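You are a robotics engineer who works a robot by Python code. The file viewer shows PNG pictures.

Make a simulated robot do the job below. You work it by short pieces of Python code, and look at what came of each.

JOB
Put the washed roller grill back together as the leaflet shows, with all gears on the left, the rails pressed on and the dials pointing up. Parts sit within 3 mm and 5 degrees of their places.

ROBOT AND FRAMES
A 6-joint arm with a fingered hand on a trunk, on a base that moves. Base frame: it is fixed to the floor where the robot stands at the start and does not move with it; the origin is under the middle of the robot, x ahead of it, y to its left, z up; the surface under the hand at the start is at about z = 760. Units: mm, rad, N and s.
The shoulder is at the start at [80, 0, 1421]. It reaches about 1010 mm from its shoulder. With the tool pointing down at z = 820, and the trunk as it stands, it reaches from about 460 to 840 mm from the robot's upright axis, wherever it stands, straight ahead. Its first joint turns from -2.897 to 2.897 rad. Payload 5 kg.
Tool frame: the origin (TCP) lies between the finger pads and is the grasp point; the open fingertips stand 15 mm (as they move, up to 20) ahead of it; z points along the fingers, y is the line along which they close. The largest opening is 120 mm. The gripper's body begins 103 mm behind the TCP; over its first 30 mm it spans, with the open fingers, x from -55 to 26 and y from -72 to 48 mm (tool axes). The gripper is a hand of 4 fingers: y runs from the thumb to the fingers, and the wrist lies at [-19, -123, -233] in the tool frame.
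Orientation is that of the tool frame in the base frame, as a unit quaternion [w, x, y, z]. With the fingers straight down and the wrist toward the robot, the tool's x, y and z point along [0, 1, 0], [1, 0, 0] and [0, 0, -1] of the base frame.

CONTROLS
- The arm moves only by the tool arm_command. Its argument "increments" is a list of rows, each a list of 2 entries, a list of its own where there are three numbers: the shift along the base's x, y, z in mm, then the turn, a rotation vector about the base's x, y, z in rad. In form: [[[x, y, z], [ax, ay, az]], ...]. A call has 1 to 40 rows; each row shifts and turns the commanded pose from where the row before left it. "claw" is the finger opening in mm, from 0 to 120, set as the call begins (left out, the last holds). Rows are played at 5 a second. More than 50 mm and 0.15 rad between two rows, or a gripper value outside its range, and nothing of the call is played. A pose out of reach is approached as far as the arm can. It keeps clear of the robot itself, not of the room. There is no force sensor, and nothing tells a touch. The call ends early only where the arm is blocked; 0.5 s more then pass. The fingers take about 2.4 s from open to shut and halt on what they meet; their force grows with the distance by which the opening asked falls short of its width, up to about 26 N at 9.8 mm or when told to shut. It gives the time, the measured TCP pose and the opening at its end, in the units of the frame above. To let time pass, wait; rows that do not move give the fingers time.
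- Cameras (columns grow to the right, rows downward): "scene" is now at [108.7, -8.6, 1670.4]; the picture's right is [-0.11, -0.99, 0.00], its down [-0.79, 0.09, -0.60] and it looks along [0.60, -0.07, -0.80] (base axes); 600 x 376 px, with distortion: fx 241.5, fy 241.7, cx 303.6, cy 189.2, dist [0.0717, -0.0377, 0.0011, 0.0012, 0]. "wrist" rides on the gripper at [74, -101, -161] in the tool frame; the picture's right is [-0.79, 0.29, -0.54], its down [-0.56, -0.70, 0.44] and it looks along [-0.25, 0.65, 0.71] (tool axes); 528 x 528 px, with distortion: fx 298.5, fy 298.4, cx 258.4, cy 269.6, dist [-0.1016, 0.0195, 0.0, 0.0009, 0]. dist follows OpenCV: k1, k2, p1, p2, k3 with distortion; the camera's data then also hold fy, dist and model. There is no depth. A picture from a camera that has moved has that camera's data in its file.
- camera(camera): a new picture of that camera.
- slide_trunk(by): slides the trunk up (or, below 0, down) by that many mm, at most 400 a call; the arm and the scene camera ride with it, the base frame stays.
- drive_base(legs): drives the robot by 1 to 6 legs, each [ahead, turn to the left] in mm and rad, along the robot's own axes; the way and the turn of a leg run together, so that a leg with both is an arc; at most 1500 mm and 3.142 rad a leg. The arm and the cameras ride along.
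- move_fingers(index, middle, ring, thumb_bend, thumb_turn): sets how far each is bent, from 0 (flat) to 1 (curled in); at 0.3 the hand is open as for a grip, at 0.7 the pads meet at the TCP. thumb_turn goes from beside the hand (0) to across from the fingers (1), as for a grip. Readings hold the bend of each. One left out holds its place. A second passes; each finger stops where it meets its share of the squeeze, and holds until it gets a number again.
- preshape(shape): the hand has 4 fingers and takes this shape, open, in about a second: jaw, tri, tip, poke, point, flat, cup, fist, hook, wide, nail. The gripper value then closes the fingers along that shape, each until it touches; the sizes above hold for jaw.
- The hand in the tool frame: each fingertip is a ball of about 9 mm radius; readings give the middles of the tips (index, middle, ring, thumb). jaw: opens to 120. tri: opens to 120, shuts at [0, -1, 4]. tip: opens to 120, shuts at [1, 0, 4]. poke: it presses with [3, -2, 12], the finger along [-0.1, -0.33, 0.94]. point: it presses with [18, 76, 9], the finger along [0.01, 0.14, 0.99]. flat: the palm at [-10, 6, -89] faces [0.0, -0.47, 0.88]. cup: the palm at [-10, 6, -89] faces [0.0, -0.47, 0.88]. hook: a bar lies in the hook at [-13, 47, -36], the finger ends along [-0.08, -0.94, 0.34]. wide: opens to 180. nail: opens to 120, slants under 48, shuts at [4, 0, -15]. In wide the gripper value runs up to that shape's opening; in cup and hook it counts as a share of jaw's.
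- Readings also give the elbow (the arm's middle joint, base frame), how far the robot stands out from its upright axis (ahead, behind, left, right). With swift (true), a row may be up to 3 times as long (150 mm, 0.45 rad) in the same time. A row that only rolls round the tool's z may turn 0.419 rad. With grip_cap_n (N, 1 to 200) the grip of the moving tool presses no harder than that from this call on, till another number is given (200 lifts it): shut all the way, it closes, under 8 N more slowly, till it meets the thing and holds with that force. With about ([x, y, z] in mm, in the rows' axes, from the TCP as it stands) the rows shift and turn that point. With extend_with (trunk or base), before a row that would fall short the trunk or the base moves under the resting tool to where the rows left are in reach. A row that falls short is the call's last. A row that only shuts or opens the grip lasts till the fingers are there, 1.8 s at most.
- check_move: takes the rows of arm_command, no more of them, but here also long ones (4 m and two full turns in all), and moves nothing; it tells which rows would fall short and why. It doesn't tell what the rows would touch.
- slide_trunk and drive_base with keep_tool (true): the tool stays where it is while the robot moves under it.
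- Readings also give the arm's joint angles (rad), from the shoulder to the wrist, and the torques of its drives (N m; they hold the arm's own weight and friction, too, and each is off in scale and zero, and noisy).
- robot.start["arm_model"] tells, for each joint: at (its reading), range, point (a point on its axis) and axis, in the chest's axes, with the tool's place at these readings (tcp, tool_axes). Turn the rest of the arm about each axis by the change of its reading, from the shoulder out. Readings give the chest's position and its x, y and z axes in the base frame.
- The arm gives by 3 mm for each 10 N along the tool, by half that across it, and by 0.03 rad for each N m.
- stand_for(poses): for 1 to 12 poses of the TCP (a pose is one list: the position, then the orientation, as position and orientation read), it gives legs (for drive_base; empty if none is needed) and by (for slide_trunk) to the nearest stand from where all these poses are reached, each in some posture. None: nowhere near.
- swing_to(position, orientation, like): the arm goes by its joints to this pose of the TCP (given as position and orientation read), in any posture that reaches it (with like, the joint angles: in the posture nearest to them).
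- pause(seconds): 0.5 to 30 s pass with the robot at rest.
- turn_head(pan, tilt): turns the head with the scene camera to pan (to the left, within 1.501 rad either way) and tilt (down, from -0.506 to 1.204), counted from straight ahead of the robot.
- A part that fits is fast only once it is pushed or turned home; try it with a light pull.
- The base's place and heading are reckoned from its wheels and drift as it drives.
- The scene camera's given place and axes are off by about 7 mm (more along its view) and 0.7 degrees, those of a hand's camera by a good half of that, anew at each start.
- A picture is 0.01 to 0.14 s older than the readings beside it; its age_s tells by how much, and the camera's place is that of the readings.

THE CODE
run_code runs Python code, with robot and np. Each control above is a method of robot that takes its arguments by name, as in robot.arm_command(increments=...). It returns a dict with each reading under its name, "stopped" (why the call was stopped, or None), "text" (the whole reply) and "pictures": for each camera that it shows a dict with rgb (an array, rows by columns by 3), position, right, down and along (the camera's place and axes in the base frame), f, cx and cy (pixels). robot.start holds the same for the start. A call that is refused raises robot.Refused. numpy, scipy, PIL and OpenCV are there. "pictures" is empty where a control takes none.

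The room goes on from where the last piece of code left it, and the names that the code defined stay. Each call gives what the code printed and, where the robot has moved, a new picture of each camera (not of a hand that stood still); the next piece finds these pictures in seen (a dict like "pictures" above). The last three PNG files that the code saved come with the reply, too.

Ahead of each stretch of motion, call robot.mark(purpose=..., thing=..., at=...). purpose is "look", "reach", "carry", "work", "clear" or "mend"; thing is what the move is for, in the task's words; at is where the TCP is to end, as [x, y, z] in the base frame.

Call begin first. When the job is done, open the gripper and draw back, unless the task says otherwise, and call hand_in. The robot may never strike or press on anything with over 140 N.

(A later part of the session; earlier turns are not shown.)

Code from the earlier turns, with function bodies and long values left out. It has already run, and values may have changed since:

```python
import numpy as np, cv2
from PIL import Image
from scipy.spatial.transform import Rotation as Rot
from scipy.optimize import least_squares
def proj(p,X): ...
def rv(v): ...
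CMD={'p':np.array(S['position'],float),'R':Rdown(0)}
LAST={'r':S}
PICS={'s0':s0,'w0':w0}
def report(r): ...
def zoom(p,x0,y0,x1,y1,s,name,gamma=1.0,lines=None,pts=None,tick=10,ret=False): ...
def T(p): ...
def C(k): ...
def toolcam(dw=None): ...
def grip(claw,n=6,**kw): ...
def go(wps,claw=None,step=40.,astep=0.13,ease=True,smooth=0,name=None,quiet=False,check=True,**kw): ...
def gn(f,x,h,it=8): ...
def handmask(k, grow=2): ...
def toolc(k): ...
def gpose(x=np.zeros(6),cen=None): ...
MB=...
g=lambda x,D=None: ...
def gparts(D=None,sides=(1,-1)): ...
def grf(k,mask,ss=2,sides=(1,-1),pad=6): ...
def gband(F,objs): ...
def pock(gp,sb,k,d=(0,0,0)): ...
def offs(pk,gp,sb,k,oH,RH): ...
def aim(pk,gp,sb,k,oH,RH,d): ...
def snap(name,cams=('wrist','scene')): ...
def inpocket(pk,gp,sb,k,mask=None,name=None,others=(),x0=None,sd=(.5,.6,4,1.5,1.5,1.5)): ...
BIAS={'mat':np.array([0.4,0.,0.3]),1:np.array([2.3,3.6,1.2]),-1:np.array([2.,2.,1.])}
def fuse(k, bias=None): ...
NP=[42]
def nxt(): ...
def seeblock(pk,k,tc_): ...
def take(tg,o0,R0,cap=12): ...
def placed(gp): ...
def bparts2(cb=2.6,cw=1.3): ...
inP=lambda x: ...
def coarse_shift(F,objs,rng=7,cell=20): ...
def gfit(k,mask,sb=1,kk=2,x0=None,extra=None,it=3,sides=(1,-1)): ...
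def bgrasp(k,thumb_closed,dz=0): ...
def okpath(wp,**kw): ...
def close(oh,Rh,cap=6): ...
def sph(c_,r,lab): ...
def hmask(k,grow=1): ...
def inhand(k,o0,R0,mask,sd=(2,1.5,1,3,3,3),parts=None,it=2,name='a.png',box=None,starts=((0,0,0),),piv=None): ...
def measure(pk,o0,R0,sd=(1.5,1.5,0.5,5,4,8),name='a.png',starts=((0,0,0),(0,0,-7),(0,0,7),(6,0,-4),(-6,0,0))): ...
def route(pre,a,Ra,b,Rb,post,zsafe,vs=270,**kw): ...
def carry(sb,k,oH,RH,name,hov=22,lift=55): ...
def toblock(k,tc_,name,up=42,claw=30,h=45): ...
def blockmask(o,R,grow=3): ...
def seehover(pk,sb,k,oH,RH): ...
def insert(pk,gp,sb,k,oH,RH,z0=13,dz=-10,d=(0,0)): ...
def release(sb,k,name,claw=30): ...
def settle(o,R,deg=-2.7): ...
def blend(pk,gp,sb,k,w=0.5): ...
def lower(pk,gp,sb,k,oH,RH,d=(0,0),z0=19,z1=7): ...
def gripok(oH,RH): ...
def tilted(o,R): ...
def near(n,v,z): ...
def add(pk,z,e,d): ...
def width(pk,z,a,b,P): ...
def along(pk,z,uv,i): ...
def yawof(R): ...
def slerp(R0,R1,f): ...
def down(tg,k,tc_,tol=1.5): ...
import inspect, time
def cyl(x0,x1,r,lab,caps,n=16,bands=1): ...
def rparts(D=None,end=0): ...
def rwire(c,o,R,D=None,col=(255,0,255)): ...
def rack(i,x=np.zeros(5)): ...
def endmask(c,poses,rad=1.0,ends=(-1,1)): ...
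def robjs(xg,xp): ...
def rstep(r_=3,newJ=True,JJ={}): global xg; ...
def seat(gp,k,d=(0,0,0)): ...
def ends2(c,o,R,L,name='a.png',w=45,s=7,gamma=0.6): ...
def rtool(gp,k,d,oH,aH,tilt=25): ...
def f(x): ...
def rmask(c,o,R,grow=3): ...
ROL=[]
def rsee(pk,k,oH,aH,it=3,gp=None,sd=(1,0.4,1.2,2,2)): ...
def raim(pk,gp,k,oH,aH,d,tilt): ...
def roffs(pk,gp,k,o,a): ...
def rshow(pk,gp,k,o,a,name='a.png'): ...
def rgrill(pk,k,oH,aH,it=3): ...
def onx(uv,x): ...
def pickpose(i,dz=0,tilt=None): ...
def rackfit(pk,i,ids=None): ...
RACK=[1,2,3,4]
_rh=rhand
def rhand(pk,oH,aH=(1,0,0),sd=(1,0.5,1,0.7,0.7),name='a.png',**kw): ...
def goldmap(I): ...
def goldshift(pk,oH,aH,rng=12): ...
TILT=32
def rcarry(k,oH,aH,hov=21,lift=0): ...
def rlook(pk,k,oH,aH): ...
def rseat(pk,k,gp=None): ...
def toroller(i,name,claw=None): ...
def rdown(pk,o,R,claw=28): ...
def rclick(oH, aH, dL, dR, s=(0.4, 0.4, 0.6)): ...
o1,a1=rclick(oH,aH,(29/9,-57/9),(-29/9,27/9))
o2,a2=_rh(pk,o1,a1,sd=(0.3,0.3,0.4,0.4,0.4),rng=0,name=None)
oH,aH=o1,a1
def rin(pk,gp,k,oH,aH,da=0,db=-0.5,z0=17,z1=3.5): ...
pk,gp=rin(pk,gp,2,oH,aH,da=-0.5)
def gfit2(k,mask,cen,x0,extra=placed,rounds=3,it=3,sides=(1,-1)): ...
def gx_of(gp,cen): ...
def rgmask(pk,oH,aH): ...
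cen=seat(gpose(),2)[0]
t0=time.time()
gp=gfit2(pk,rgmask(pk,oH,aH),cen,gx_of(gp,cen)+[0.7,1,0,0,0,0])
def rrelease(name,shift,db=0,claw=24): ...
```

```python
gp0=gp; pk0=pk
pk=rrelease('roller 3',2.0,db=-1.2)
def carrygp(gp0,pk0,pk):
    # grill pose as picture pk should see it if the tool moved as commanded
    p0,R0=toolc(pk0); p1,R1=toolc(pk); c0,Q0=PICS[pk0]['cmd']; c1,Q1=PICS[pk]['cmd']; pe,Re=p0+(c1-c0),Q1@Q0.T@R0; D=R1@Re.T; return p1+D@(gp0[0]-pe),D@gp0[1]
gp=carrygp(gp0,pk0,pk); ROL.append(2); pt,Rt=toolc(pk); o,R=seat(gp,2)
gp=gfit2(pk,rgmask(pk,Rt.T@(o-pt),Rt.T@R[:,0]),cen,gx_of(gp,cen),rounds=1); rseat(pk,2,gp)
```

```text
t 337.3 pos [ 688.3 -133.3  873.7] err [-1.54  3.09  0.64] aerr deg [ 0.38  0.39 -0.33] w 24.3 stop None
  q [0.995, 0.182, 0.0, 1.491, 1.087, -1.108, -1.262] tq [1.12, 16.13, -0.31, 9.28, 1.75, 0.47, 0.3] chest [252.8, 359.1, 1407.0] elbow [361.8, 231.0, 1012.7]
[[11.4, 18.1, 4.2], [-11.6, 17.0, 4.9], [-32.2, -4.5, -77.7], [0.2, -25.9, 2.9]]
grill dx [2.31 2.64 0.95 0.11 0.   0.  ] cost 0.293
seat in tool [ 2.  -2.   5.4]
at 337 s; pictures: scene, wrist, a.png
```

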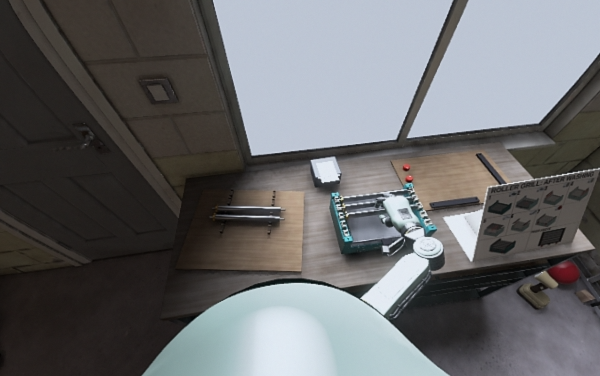

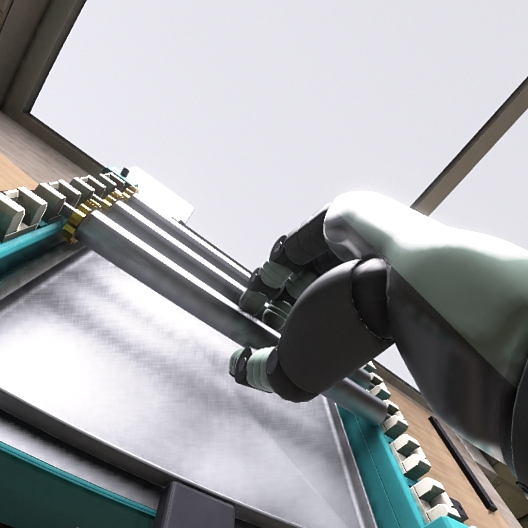

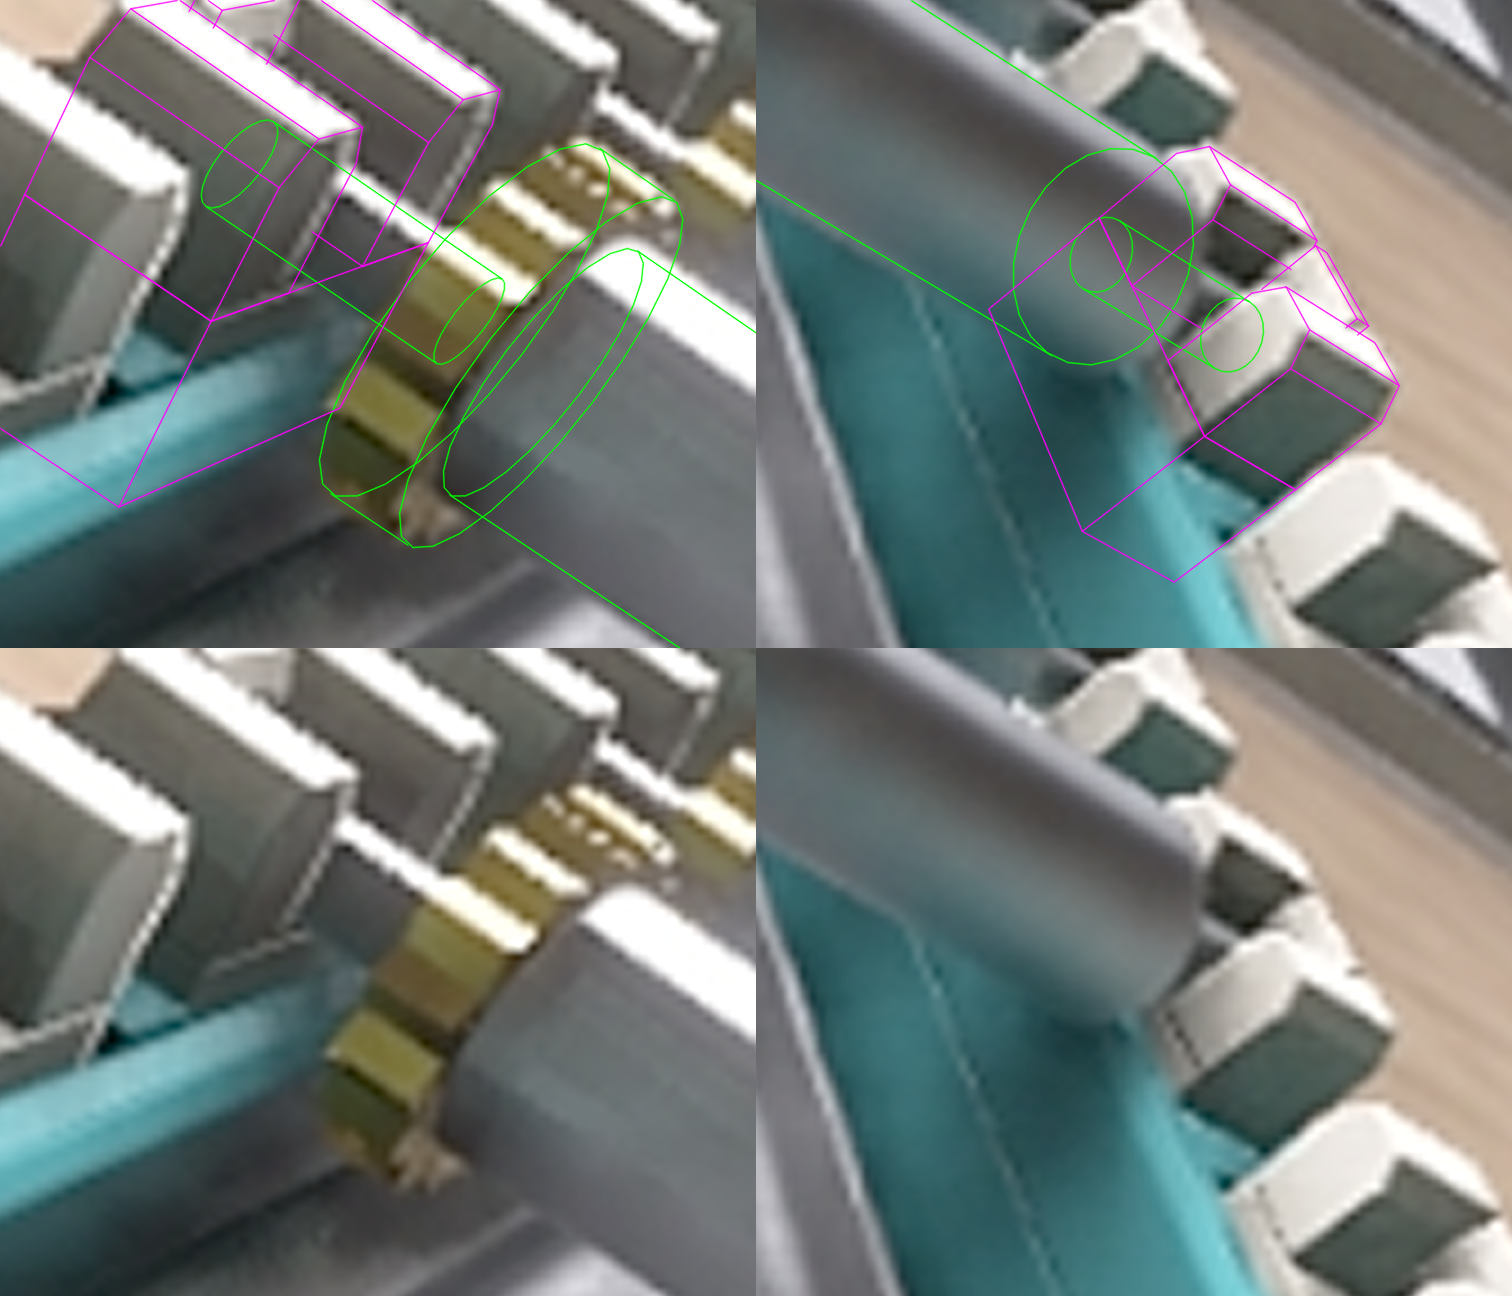

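```python
BIAS['k']=np.array([-1.4,4.1,2.4]); OHR=np.array([0,-2.0,3.9]); BIAS['r']=np.array([-3.8,1.0,0.2])
pk=toroller(2,'roller 4'); o,R=rackfit(pk,2)
pk=rdown(pk,o,R); o,R=rackfit(pk,2); pt,Rt=toolc(pk); oT=Rt.T@(o-pt)
```

```text
t 341.1 pos [947.3 321.6 825.9] err [-1.49  2.3   1.01] aerr deg [0.07 0.45 0.1 ] w 24.5 stop None
  q [-0.283, 0.379, 0.0, 1.395, -0.218, -1.306, 0.44] tq [1.39, 21.0, -0.09, 9.86, -0.37, 0.99, 0.19] chest [253.1, 359.3, 1406.9] elbow [515.3, 341.2, 1043.1]
[[11.3, 20.2, 2.6], [-11.8, 21.5, 4.9], [-33.0, -7.9, -66.3], [0.6, -22.4, 2.2]]
rack dx [ 0.62 -0.51 -1.33 -0.12] roller in tool [ 2.4  2.4 40. ] axis [ 1.  0. -0.] bias [-2.   1.8  2.7]
t 342.3 pos [948.8 326.1 789.9] err [-0.58  4.48  1.34] aerr deg [ 0.08  0.55 -0.14] w 28.1 stop None
  q [-0.291, 0.375, 0.0, 1.292, -0.234, -1.206, 0.483] tq [1.53, 20.59, -0.2, 9.74, -0.47, 0.95, 0.16] chest [252.9, 359.3, 1406.9] elbow [512.7, 344.8, 1042.4]
[[11.2, 22.0, 3.8], [-12.0, 22.6, 5.1], [-33.0, -7.9, -66.3], [-0.5, -24.4, 2.6]]
rack dx [-0.84 -0.74 -1.1  -0.01] roller in tool [-2.  -0.5  3.5] axis [ 1.   -0.01  0.  ] bias [-2.5  4.2  2.5]
at 342 s; pictures: scene, wrist, a.png
```

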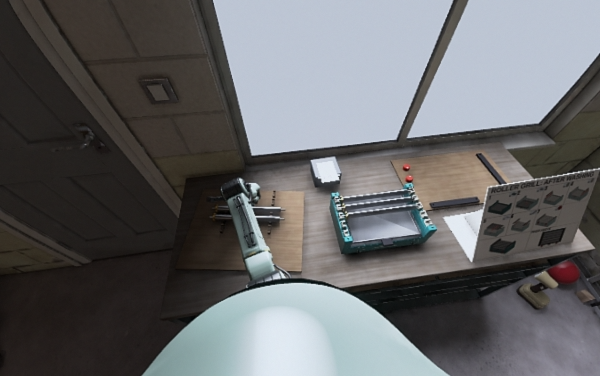

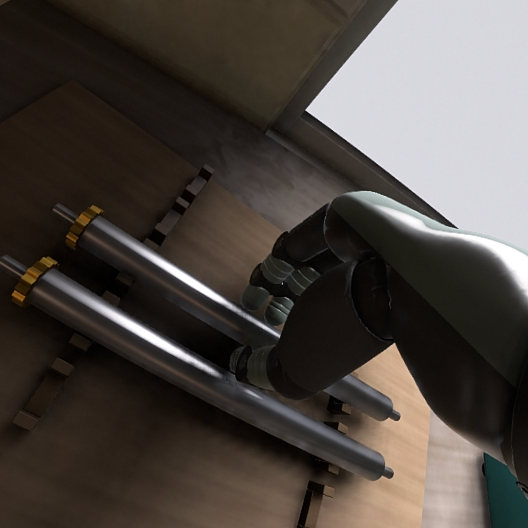

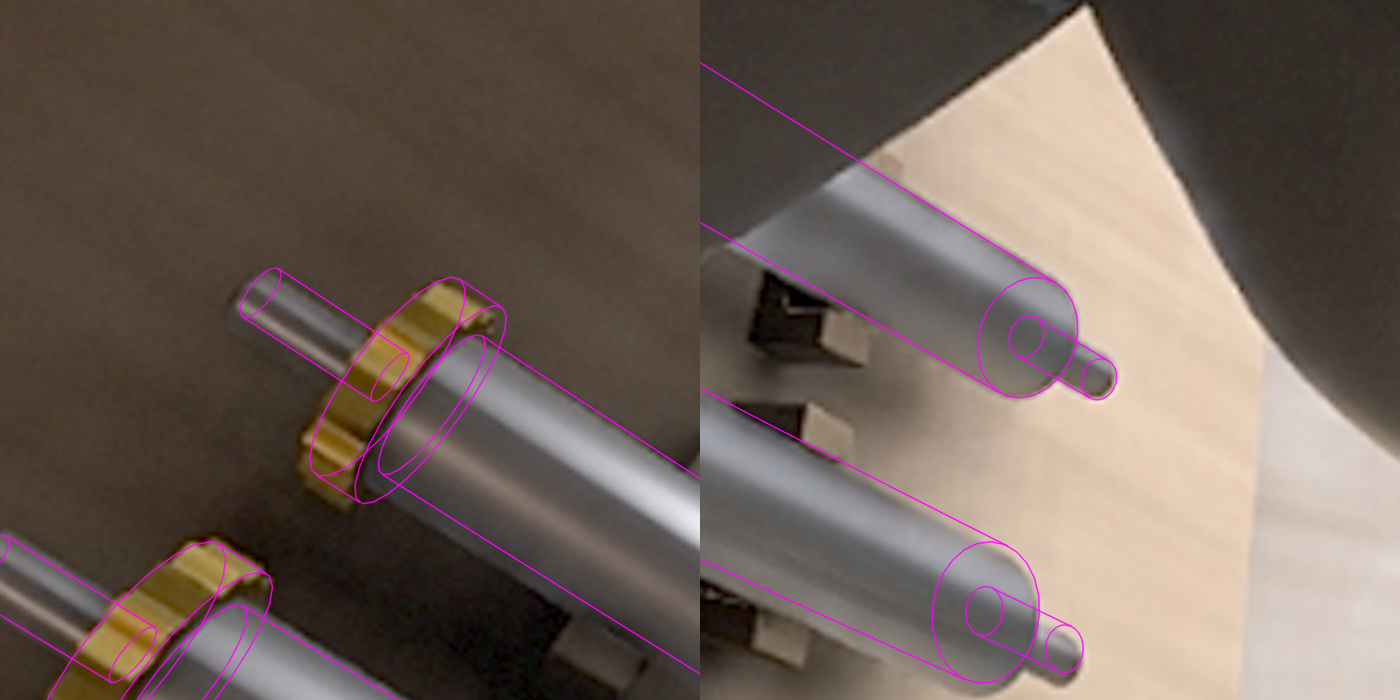

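```python
oT,aT=_rh(pk,oT+[0,-0.7,0],np.array([1,-0.012,0]),sd=(1,0.7,0.7,0.5,0.7),rng=0,name=None)
grip(0,1,grip_cap_n=18); assert 10<LAST['r']['width']<22
tp=np.array(LAST['r']['fingertips']); oH=np.array([oT[0],(tp[0,1]+tp[1,1])/4+tp[3,1]/2+1.5,oT[2]]); aH=np.array([1.,0.012,-0.012]); aH/=np.linalg.norm(aH); RACK.remove(2); print(oH)
robot.mark(purpose='carry',thing='roller 4',at=seat(gpose(),1)[0].tolist())
pk=rcarry(1,oH,aH,hov=23,lift=30)
def rgrill(pk,k,oH,aH,rounds=2,gp0=None,it=None):
    cen=seat(gpose(),k)[0]; pt,Rt=toolc(pk)
    if gp0 is None:
        x0=np.r_[gpose()[1].T@((pt-PICS[pk]['cmd'][0])-BIAS['r']),0.1,0,0]
    else: x0=gx_of(gp0,cen)
    return gfit2(pk,rgmask(pk,oH,aH),cen,x0,rounds=rounds)
gp=rgrill(pk,1,oH,aH); roffs(pk,gp,1,oH,aH); rshow(pk,gp,1,oH,aH)
```

```text
coarse [np.float64(0.0), np.float64(0.0)] in hand [-2.05 -1.21  3.29] ends L [150.4  -3.3   3.1] R [-154.5    0.8    3.5] cost 0.34
t 343.4 pos [948.9 325.7 790.2] err [-0.48  4.08  1.64] aerr deg [ 0.2   0.37 -0.25] w 17.8 stop None
  q [-0.291, 0.375, 0.0, 1.293, -0.234, -1.204, 0.485] tq [0.46, 20.95, -0.26, 9.36, -0.38, 0.7, 0.18] chest [252.9, 359.3, 1406.9] elbow [513.1, 341.0, 1040.9]
  tips [[11.0, 14.7, 4.5], [-11.2, 16.5, 4.7], [-33.0, -7.9, -66.3], [-0.4, -23.7, 4.0]] bend [0.66, 0.65, 0.95, 0.61, 1.0]
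[-2.05 -2.55  3.29]
t 348.1 pos [ 655.7 -118.5  896.7] err [-1.32  5.1   1.93] aerr deg [ 0.21  0.46 -0.04] w 15.8 stop None
  q [1.058, 0.133, 0.0, 1.62, 1.082, -1.201, -1.22] tq [0.31, 15.6, -0.39, 10.49, 2.05, 0.78, 0.31] chest [252.9, 358.8, 1406.9] elbow [350.5, 249.9, 1007.8]
[[11.1, 13.9, 4.6], [-11.9, 14.2, 5.2], [-33.0, -4.8, -78.1], [-0.1, -21.1, 3.2]]
grill dx [ 2.02  1.98  1.46  0.05 -0.18  0.02] cost 0.242
ends - seat  L [ 0.89  0.37 23.73] R [ 0.67  0.38 23.4 ] bias [-3.   1.2  0.8]
at 348 s; pictures: scene, wrist, a.png
```

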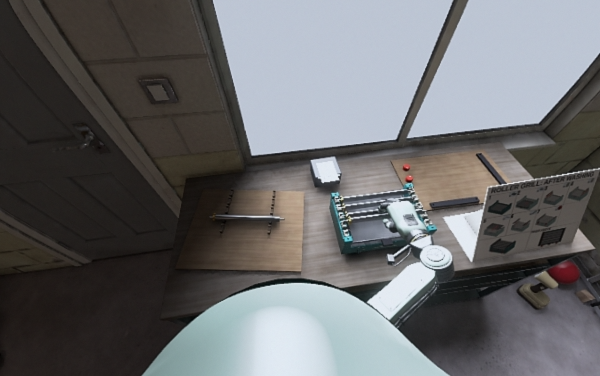

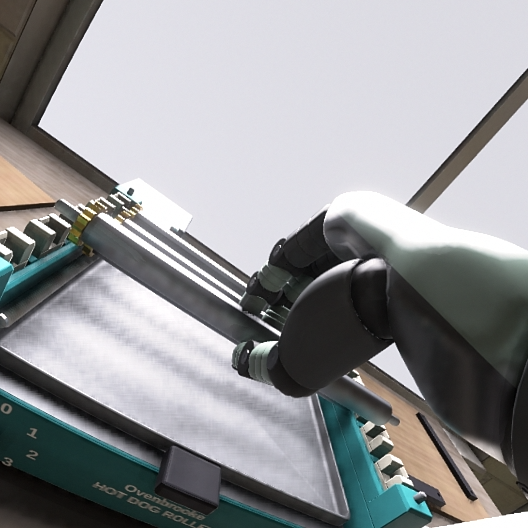

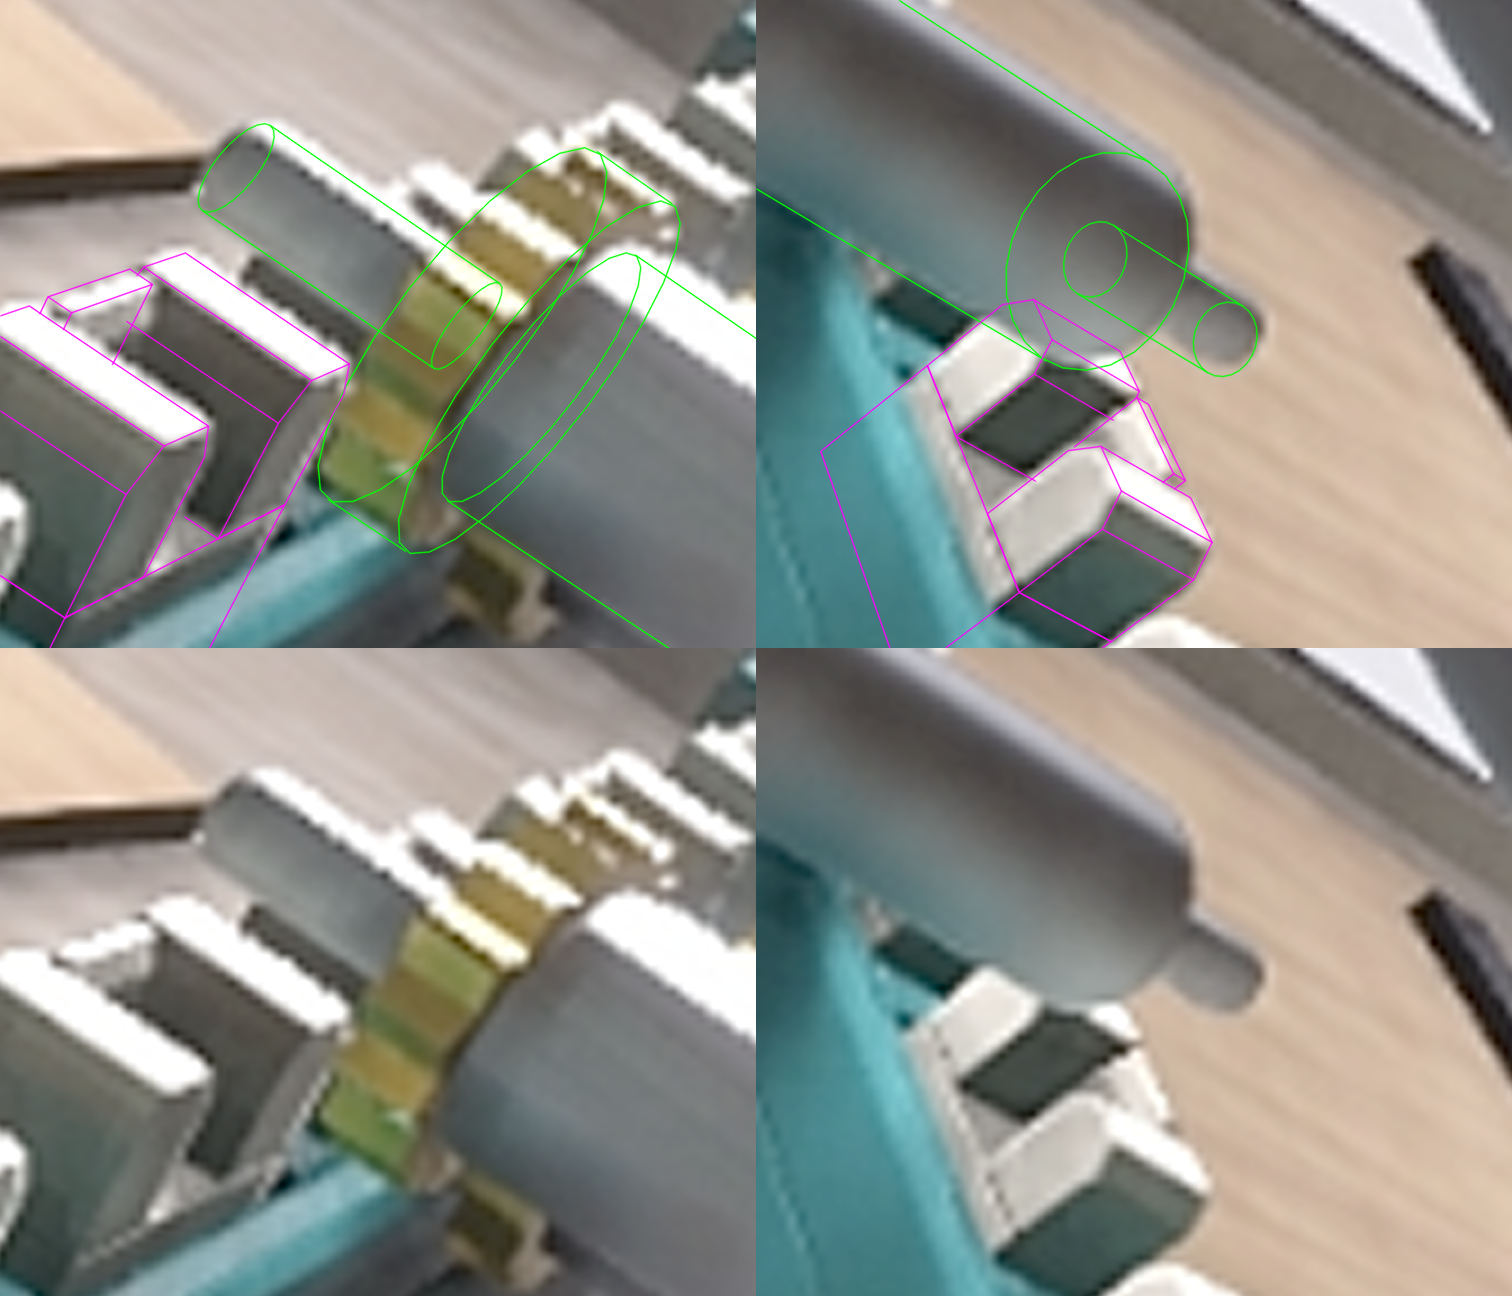

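```python
oH,aH=rclick(oH,aH,(-0.1,-0.1),(0.6,-1.5)); roffs(pk,gp,1,oH,aH)
def rin(pk,gp,k,oH,aH,da=0,db=-0.7,z0=17,z1=3.5):
    n=nxt(); go([raim(pk,gp,k,oH,aH,(da,db,z0),TILT),raim(pk,gp,k,oH,aH,(da,db,z1),TILT)],step=5,astep=0.012,name=n); p1='w'+n; print(LAST['r']['fingertips'])
    gp=rgrill(p1,k,oH,aH,gp0=carrygp(gp,pk,p1),rounds=2); roffs(p1,gp,k,oH,aH); rshow(p1,gp,k,oH,aH); return p1,gp
pk,gp=rin(pk,gp,1,oH,aH)
```

```text
click [-2.11 -2.17  2.92] [150.4  -1.    1.2] [-154.6   -3.3    4.7] res [-0.2  0.1 -0.1  0.3]
ends - seat  L [ 0.48  0.33 23.84] R [ 1.34  0.33 24.32] bias [-3.   1.2  0.8]
t 349.5 pos [ 655.2 -120.9  876.3] err [-0.73  3.48  2.11] aerr deg [0.32 0.21 0.17] w 14.8 stop None
  q [1.065, 0.131, 0.0, 1.552, 1.126, -1.175, -1.292] tq [0.79, 15.86, -0.38, 10.37, 2.22, 0.62, 0.23] chest [252.9, 358.2, 1407.0] elbow [351.7, 251.9, 1008.0]
[[10.7, 13.4, 4.8], [-11.9, 14.2, 5.2], [-33.0, -4.8, -78.1], [-0.1, -21.1, 3.2]]
grill dx [ 1.96  1.95  2.26  0.12 -0.09  0.15] cost 0.295
ends - seat  L [-0.13 -0.47  4.04] R [ 0.21 -0.47  3.22] bias [-2.9  1.4  0.9]
at 350 s; pictures: scene, wrist, a.png
```

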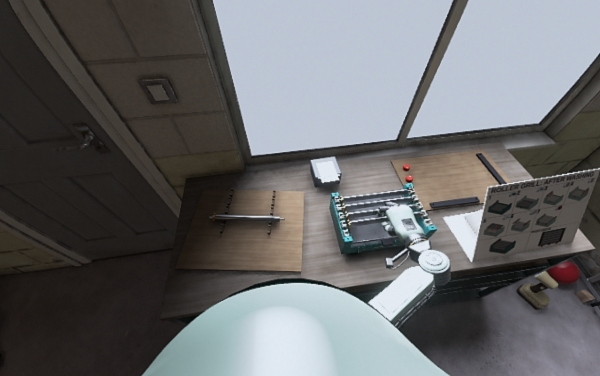

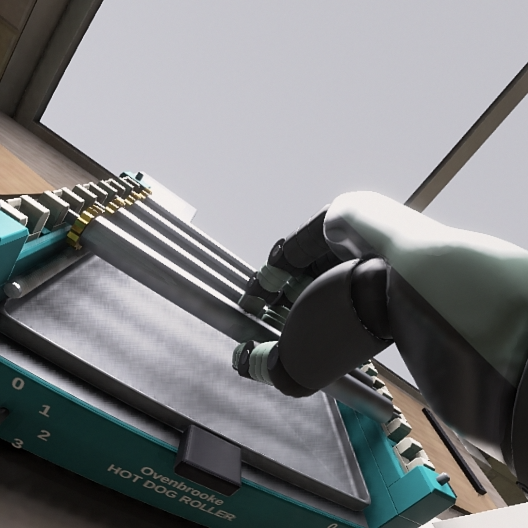

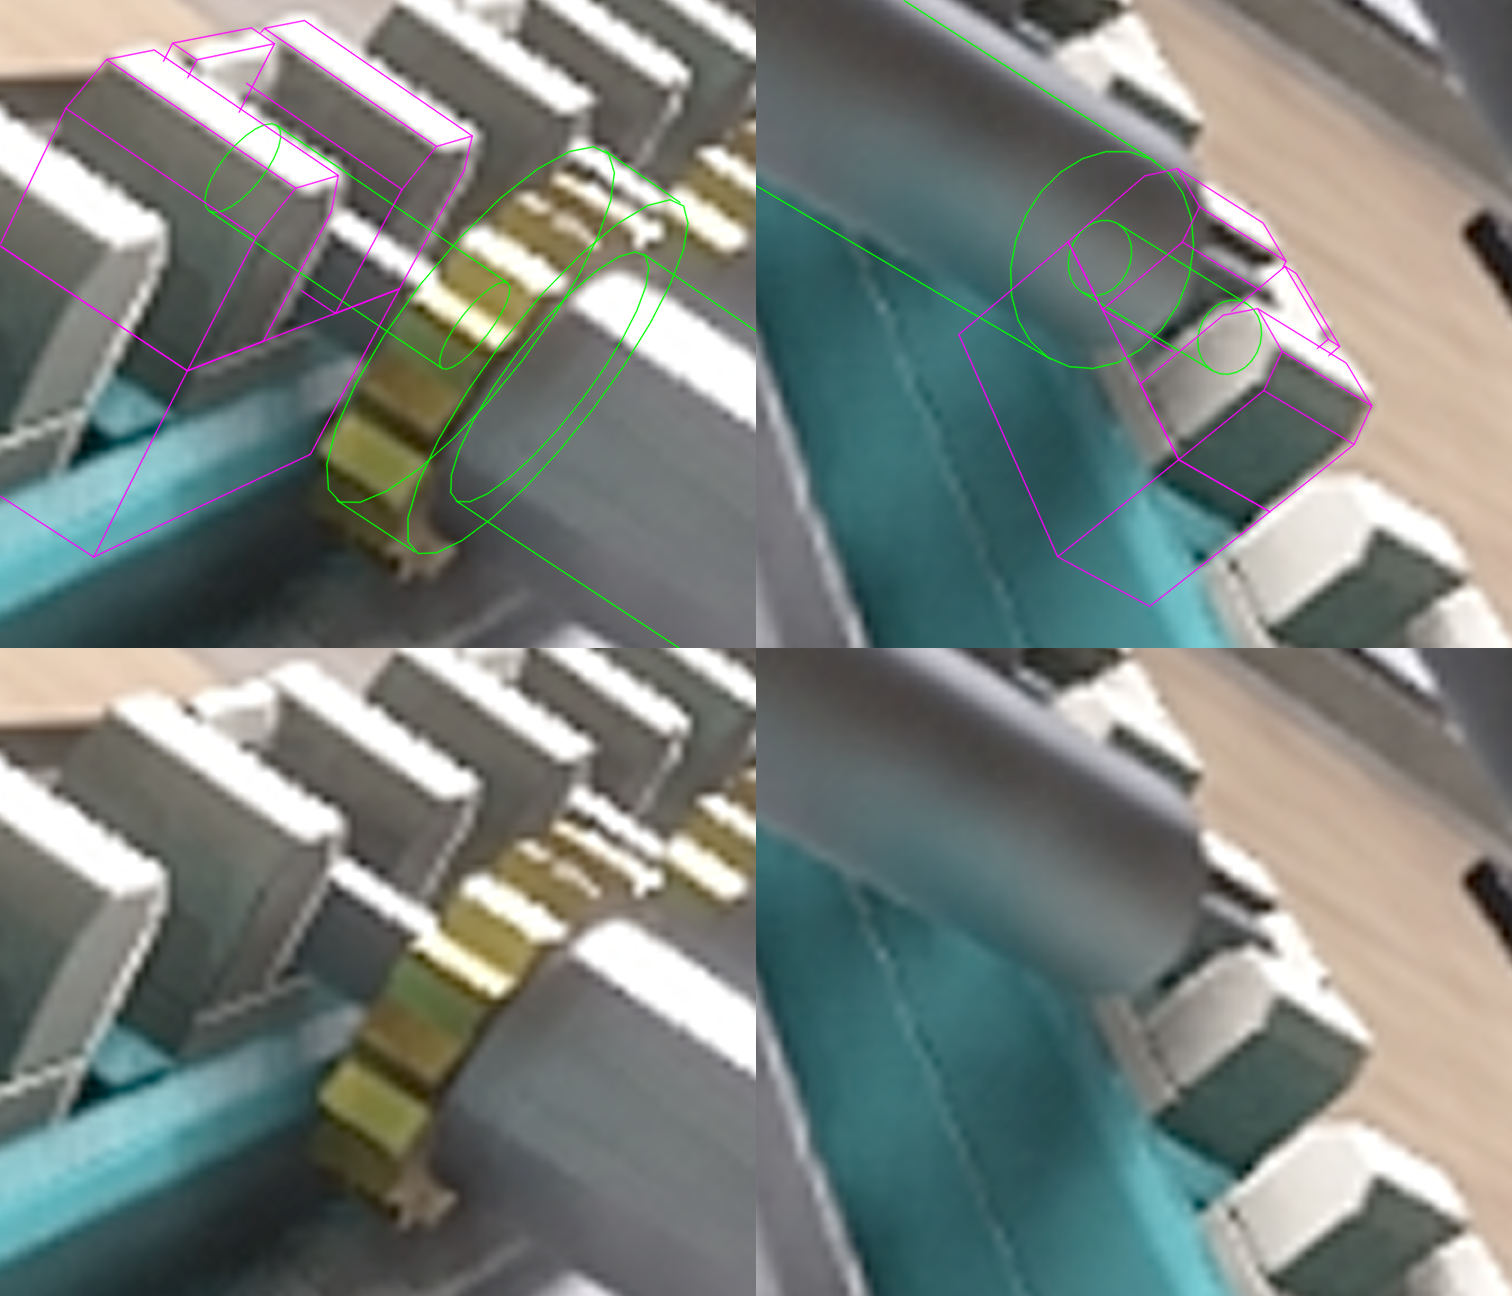

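```python
def rlet(pk0,gp0,k,name,db=0,shift=2.0):
    pk=rrelease(name,shift,db=db); gp=carrygp(gp0,pk0,pk); ROL.append(k); pt,Rt=toolc(pk); o,R=seat(gp,k)
    gp=rgrill(pk,k,Rt.T@(o-pt),Rt.T@R[:,0],gp0=gp,rounds=1); rseat(pk,k,gp); return pk,gp
pk,gp=rlet(pk,gp,1,'roller 4')
```

```text
t 351.5 pos [ 653.6 -120.2  875.8] err [-0.69  3.79  2.69] aerr deg [0.32 0.21 0.17] w 22.8 stop None
  q [1.068, 0.129, 0.0, 1.552, 1.126, -1.176, -1.293] tq [0.64, 15.75, -0.27, 9.53, 2.13, 0.45, 0.21] chest [252.4, 359.4, 1407.2] elbow [351.3, 248.1, 1008.3]
[[11.2, 20.2, 4.9], [-11.2, 21.0, 5.3], [-33.5, -6.5, -73.5], [0.1, -23.3, 4.6]]
grill dx [ 1.99  3.29  1.53  0.08 -0.02  0.04] cost 0.312
seat in tool [-1.4 -2.2  7. ]
at 352 s; pictures: scene, wrist, a.png
```

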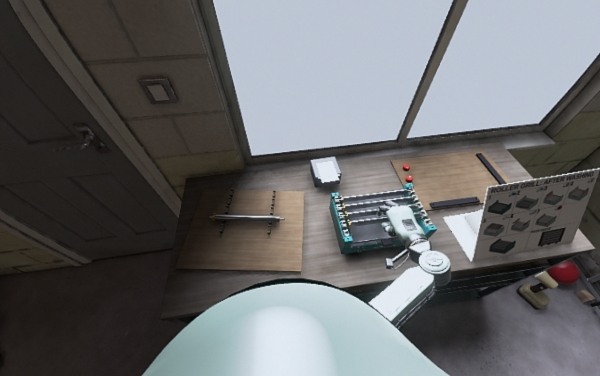

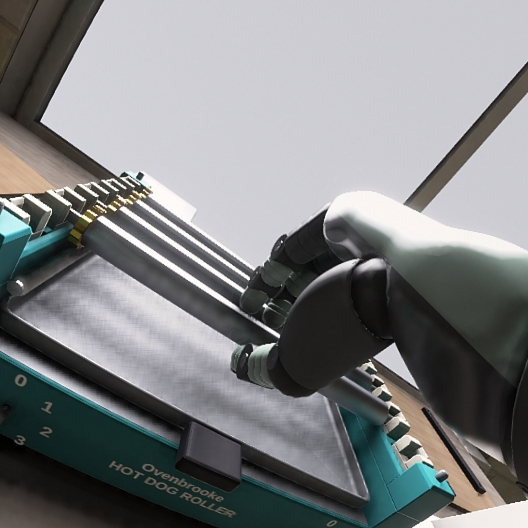

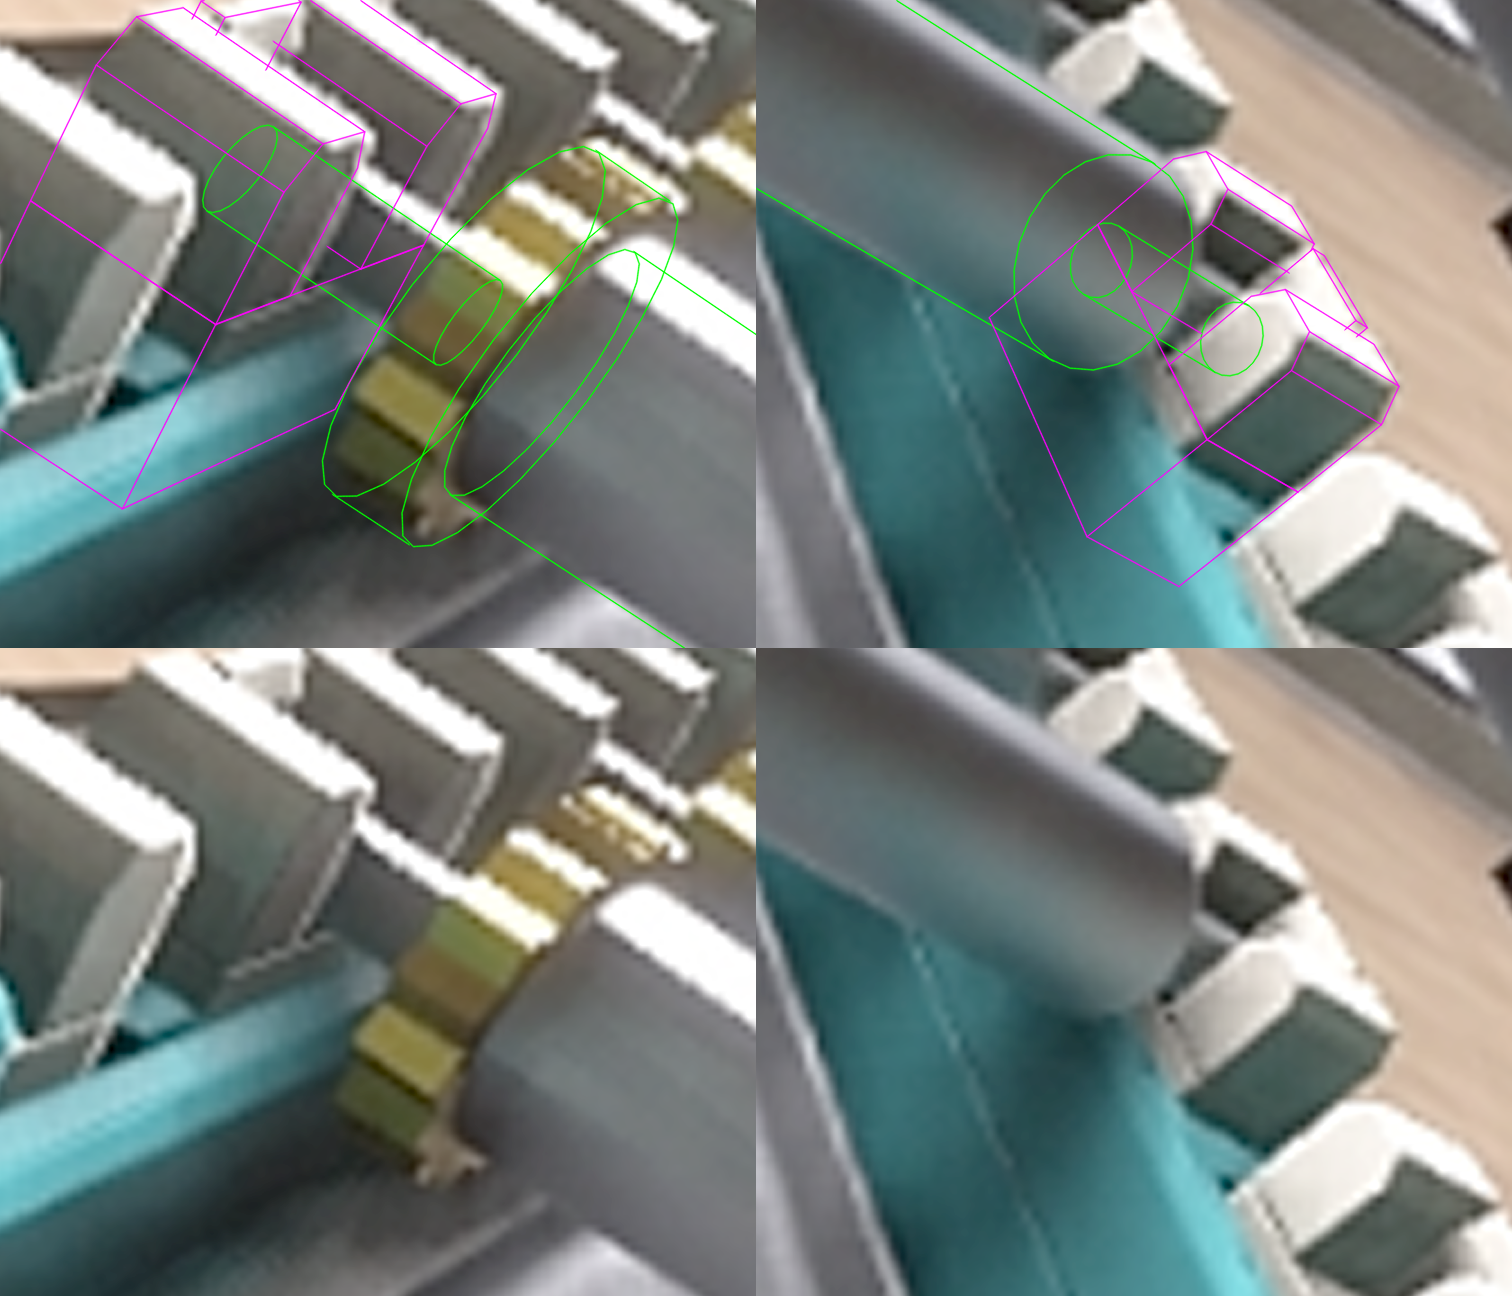

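```python
BIAS['r']=np.array([-3.1,1.2,0.8]); BIAS['k']=np.array([-2.2,3.5,2.4])
pk=toroller(1,'roller 5'); o,R=rackfit(pk,1); pt,Rt=toolc(pk); oT,aT=_rh(pk,Rt.T@(o-pt),Rt.T@R[:,0],sd=(1,1,1,0.5,1),rng=0)
```

```text
t 355.4 pos [908.8 342.2 828.3] err [-0.86  4.05  3.41] aerr deg [ 0.28  0.32 -0.08] w 25.0 stop None
  q [-0.323, 0.281, 0.0, 1.546, -0.232, -1.365, 0.473] tq [0.86, 18.77, -0.38, 9.82, -0.39, 0.96, 0.16] chest [252.9, 359.5, 1407.2] elbow [478.8, 344.7, 1025.1]
[[11.1, 21.0, 5.1], [-11.2, 21.0, 5.3], [-33.6, -8.7, -66.1], [-0.2, -22.7, 2.5]]
rack dx [-0.4  -0.17 -1.03 -0.27] roller in tool [-0.5  2.  41.6] axis [1.   0.01 0.  ] bias [-1.1  3.5  4.3]
coarse [np.float64(0.0), np.float64(0.0)] in hand [-0.49  2.12 41.71] ends L [152.    3.2  42.3] R [-153.     1.1   41.1] cost 0.36
at 355 s; pictures: scene, wrist, a.png
```

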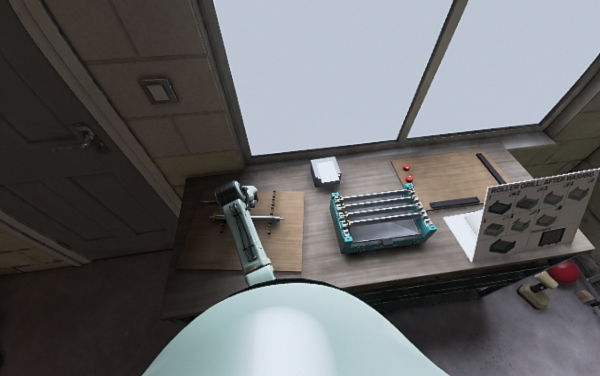

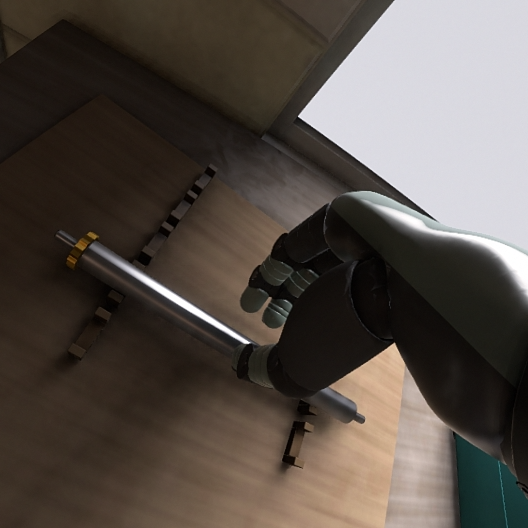

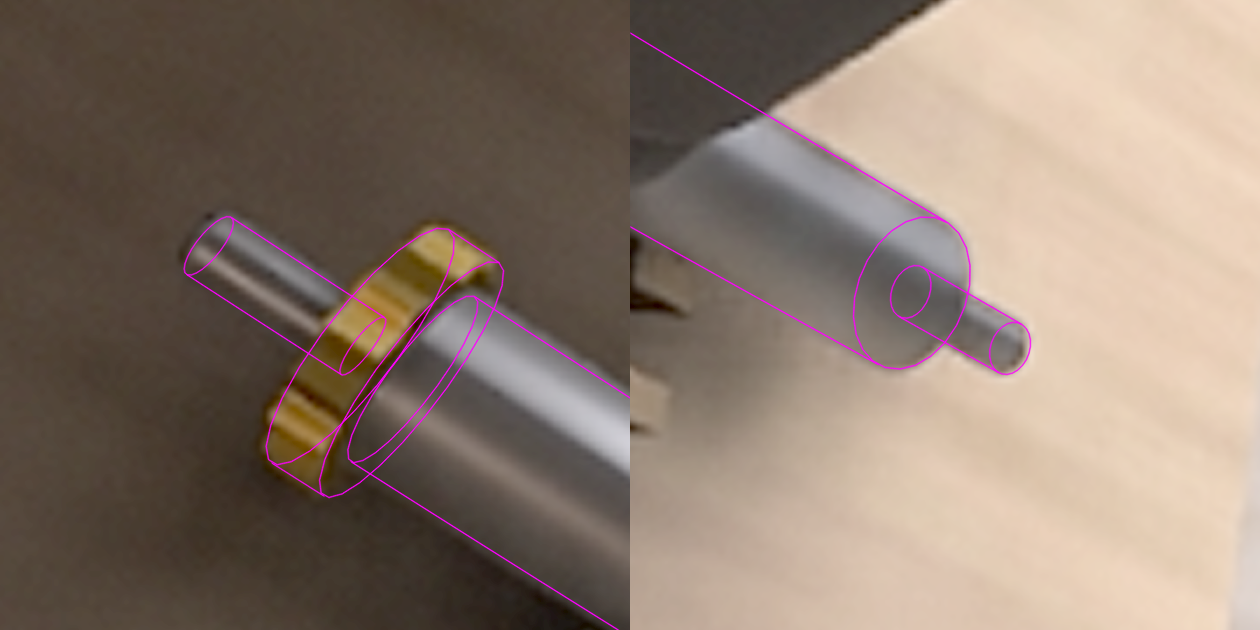

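```python
pk=rdown(pk,o,R); o,R=rackfit(pk,1); pt,Rt=toolc(pk); oT=Rt.T@(o-pt); assert 1<oT[2]<5.3
grip(0,1,grip_cap_n=18); assert 10<LAST['r']['width']<22
tp=np.array(LAST['r']['fingertips']); oH=np.array([oT[0],(tp[0,1]+tp[1,1])/4+tp[3,1]/2+1.5,oT[2]]); aH=np.array([1.,0.01,-0.012]); aH/=np.linalg.norm(aH); RACK.remove(1); print(oH)
print(NP); ks=[k for k in PICS if k[0]=='w' and k[1:].isdigit() and int(k[1:])>=130]; print([(k,T(toolc(k)[0]).round().tolist()) for k in ks])
Image.fromarray(np.hstack([zoom(C(k),130,400,290,528,5,'',0.7,ret=True) for k in('w135','w137')])).save('b.png')
```

```text
t 356.7 pos [908.7 341.6 788. ] err [0.1  3.46 1.05] aerr deg [ 0.41  0.2  -0.38] w 28.8 stop None
  q [-0.325, 0.269, 0.0, 1.449, -0.243, -1.262, 0.51] tq [0.29, 18.27, -0.4, 9.28, -0.62, 1.02, 0.24] chest [252.9, 359.4, 1407.2] elbow [473.9, 346.2, 1024.4]
[[11.1, 21.6, 4.8], [-11.3, 23.0, 4.8], [-33.6, -8.7, -66.1], [-0.4, -24.1, 3.3]]
rack dx [-1.09 -0.01 -0.94 -0.46] roller in tool [ 0.2 -1.8  2.9] axis [ 1. -0.  0.] bias [-1.5  3.4  3.3]
t 358.9 pos [906.9 341.4 788. ] err [-1.7   3.26  1.05] aerr deg [ 0.34  0.3  -0.38] w 15.9 stop None
  q [-0.325, 0.269, 0.0, 1.445, -0.243, -1.26, 0.51] tq [1.48, 21.49, -0.49, 11.12, -0.79, 1.59, 0.24] chest [252.8, 359.6, 1407.2] elbow [473.9, 346.2, 1024.4]
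  tips [[10.5, 13.8, 4.6], [-11.8, 14.2, 4.2], [-32.6, -6.0, -77.0], [-0.1, -19.9, 3.0]] bend [0.66, 0.67, 1.0, 0.62, 1.0]
[ 0.19 -1.45  2.86]
[140]
[('w130', [885.0, 532.0, 789.0]), ('w131', [698.0, 35.0, 897.0]), ('w132', [703.0, 38.0, 875.0]), ('w133', [700.0, 37.0, 874.0]), ('w134', [842.0, 540.0, 826.0]), ('w135', [841.0, 543.0, 790.0]), ('w136', [666.0, 41.0, 897.0]), ('w137', [665.0, 40.0, 877.0]), ('w138', [663.0, 41.0, 876.0]), ('w139', [800.0, 550.0, 828.0]), ('w140', [798.0, 549.0, 789.0])]
at 359 s; pictures: scene, wrist, a.png, b.png
```

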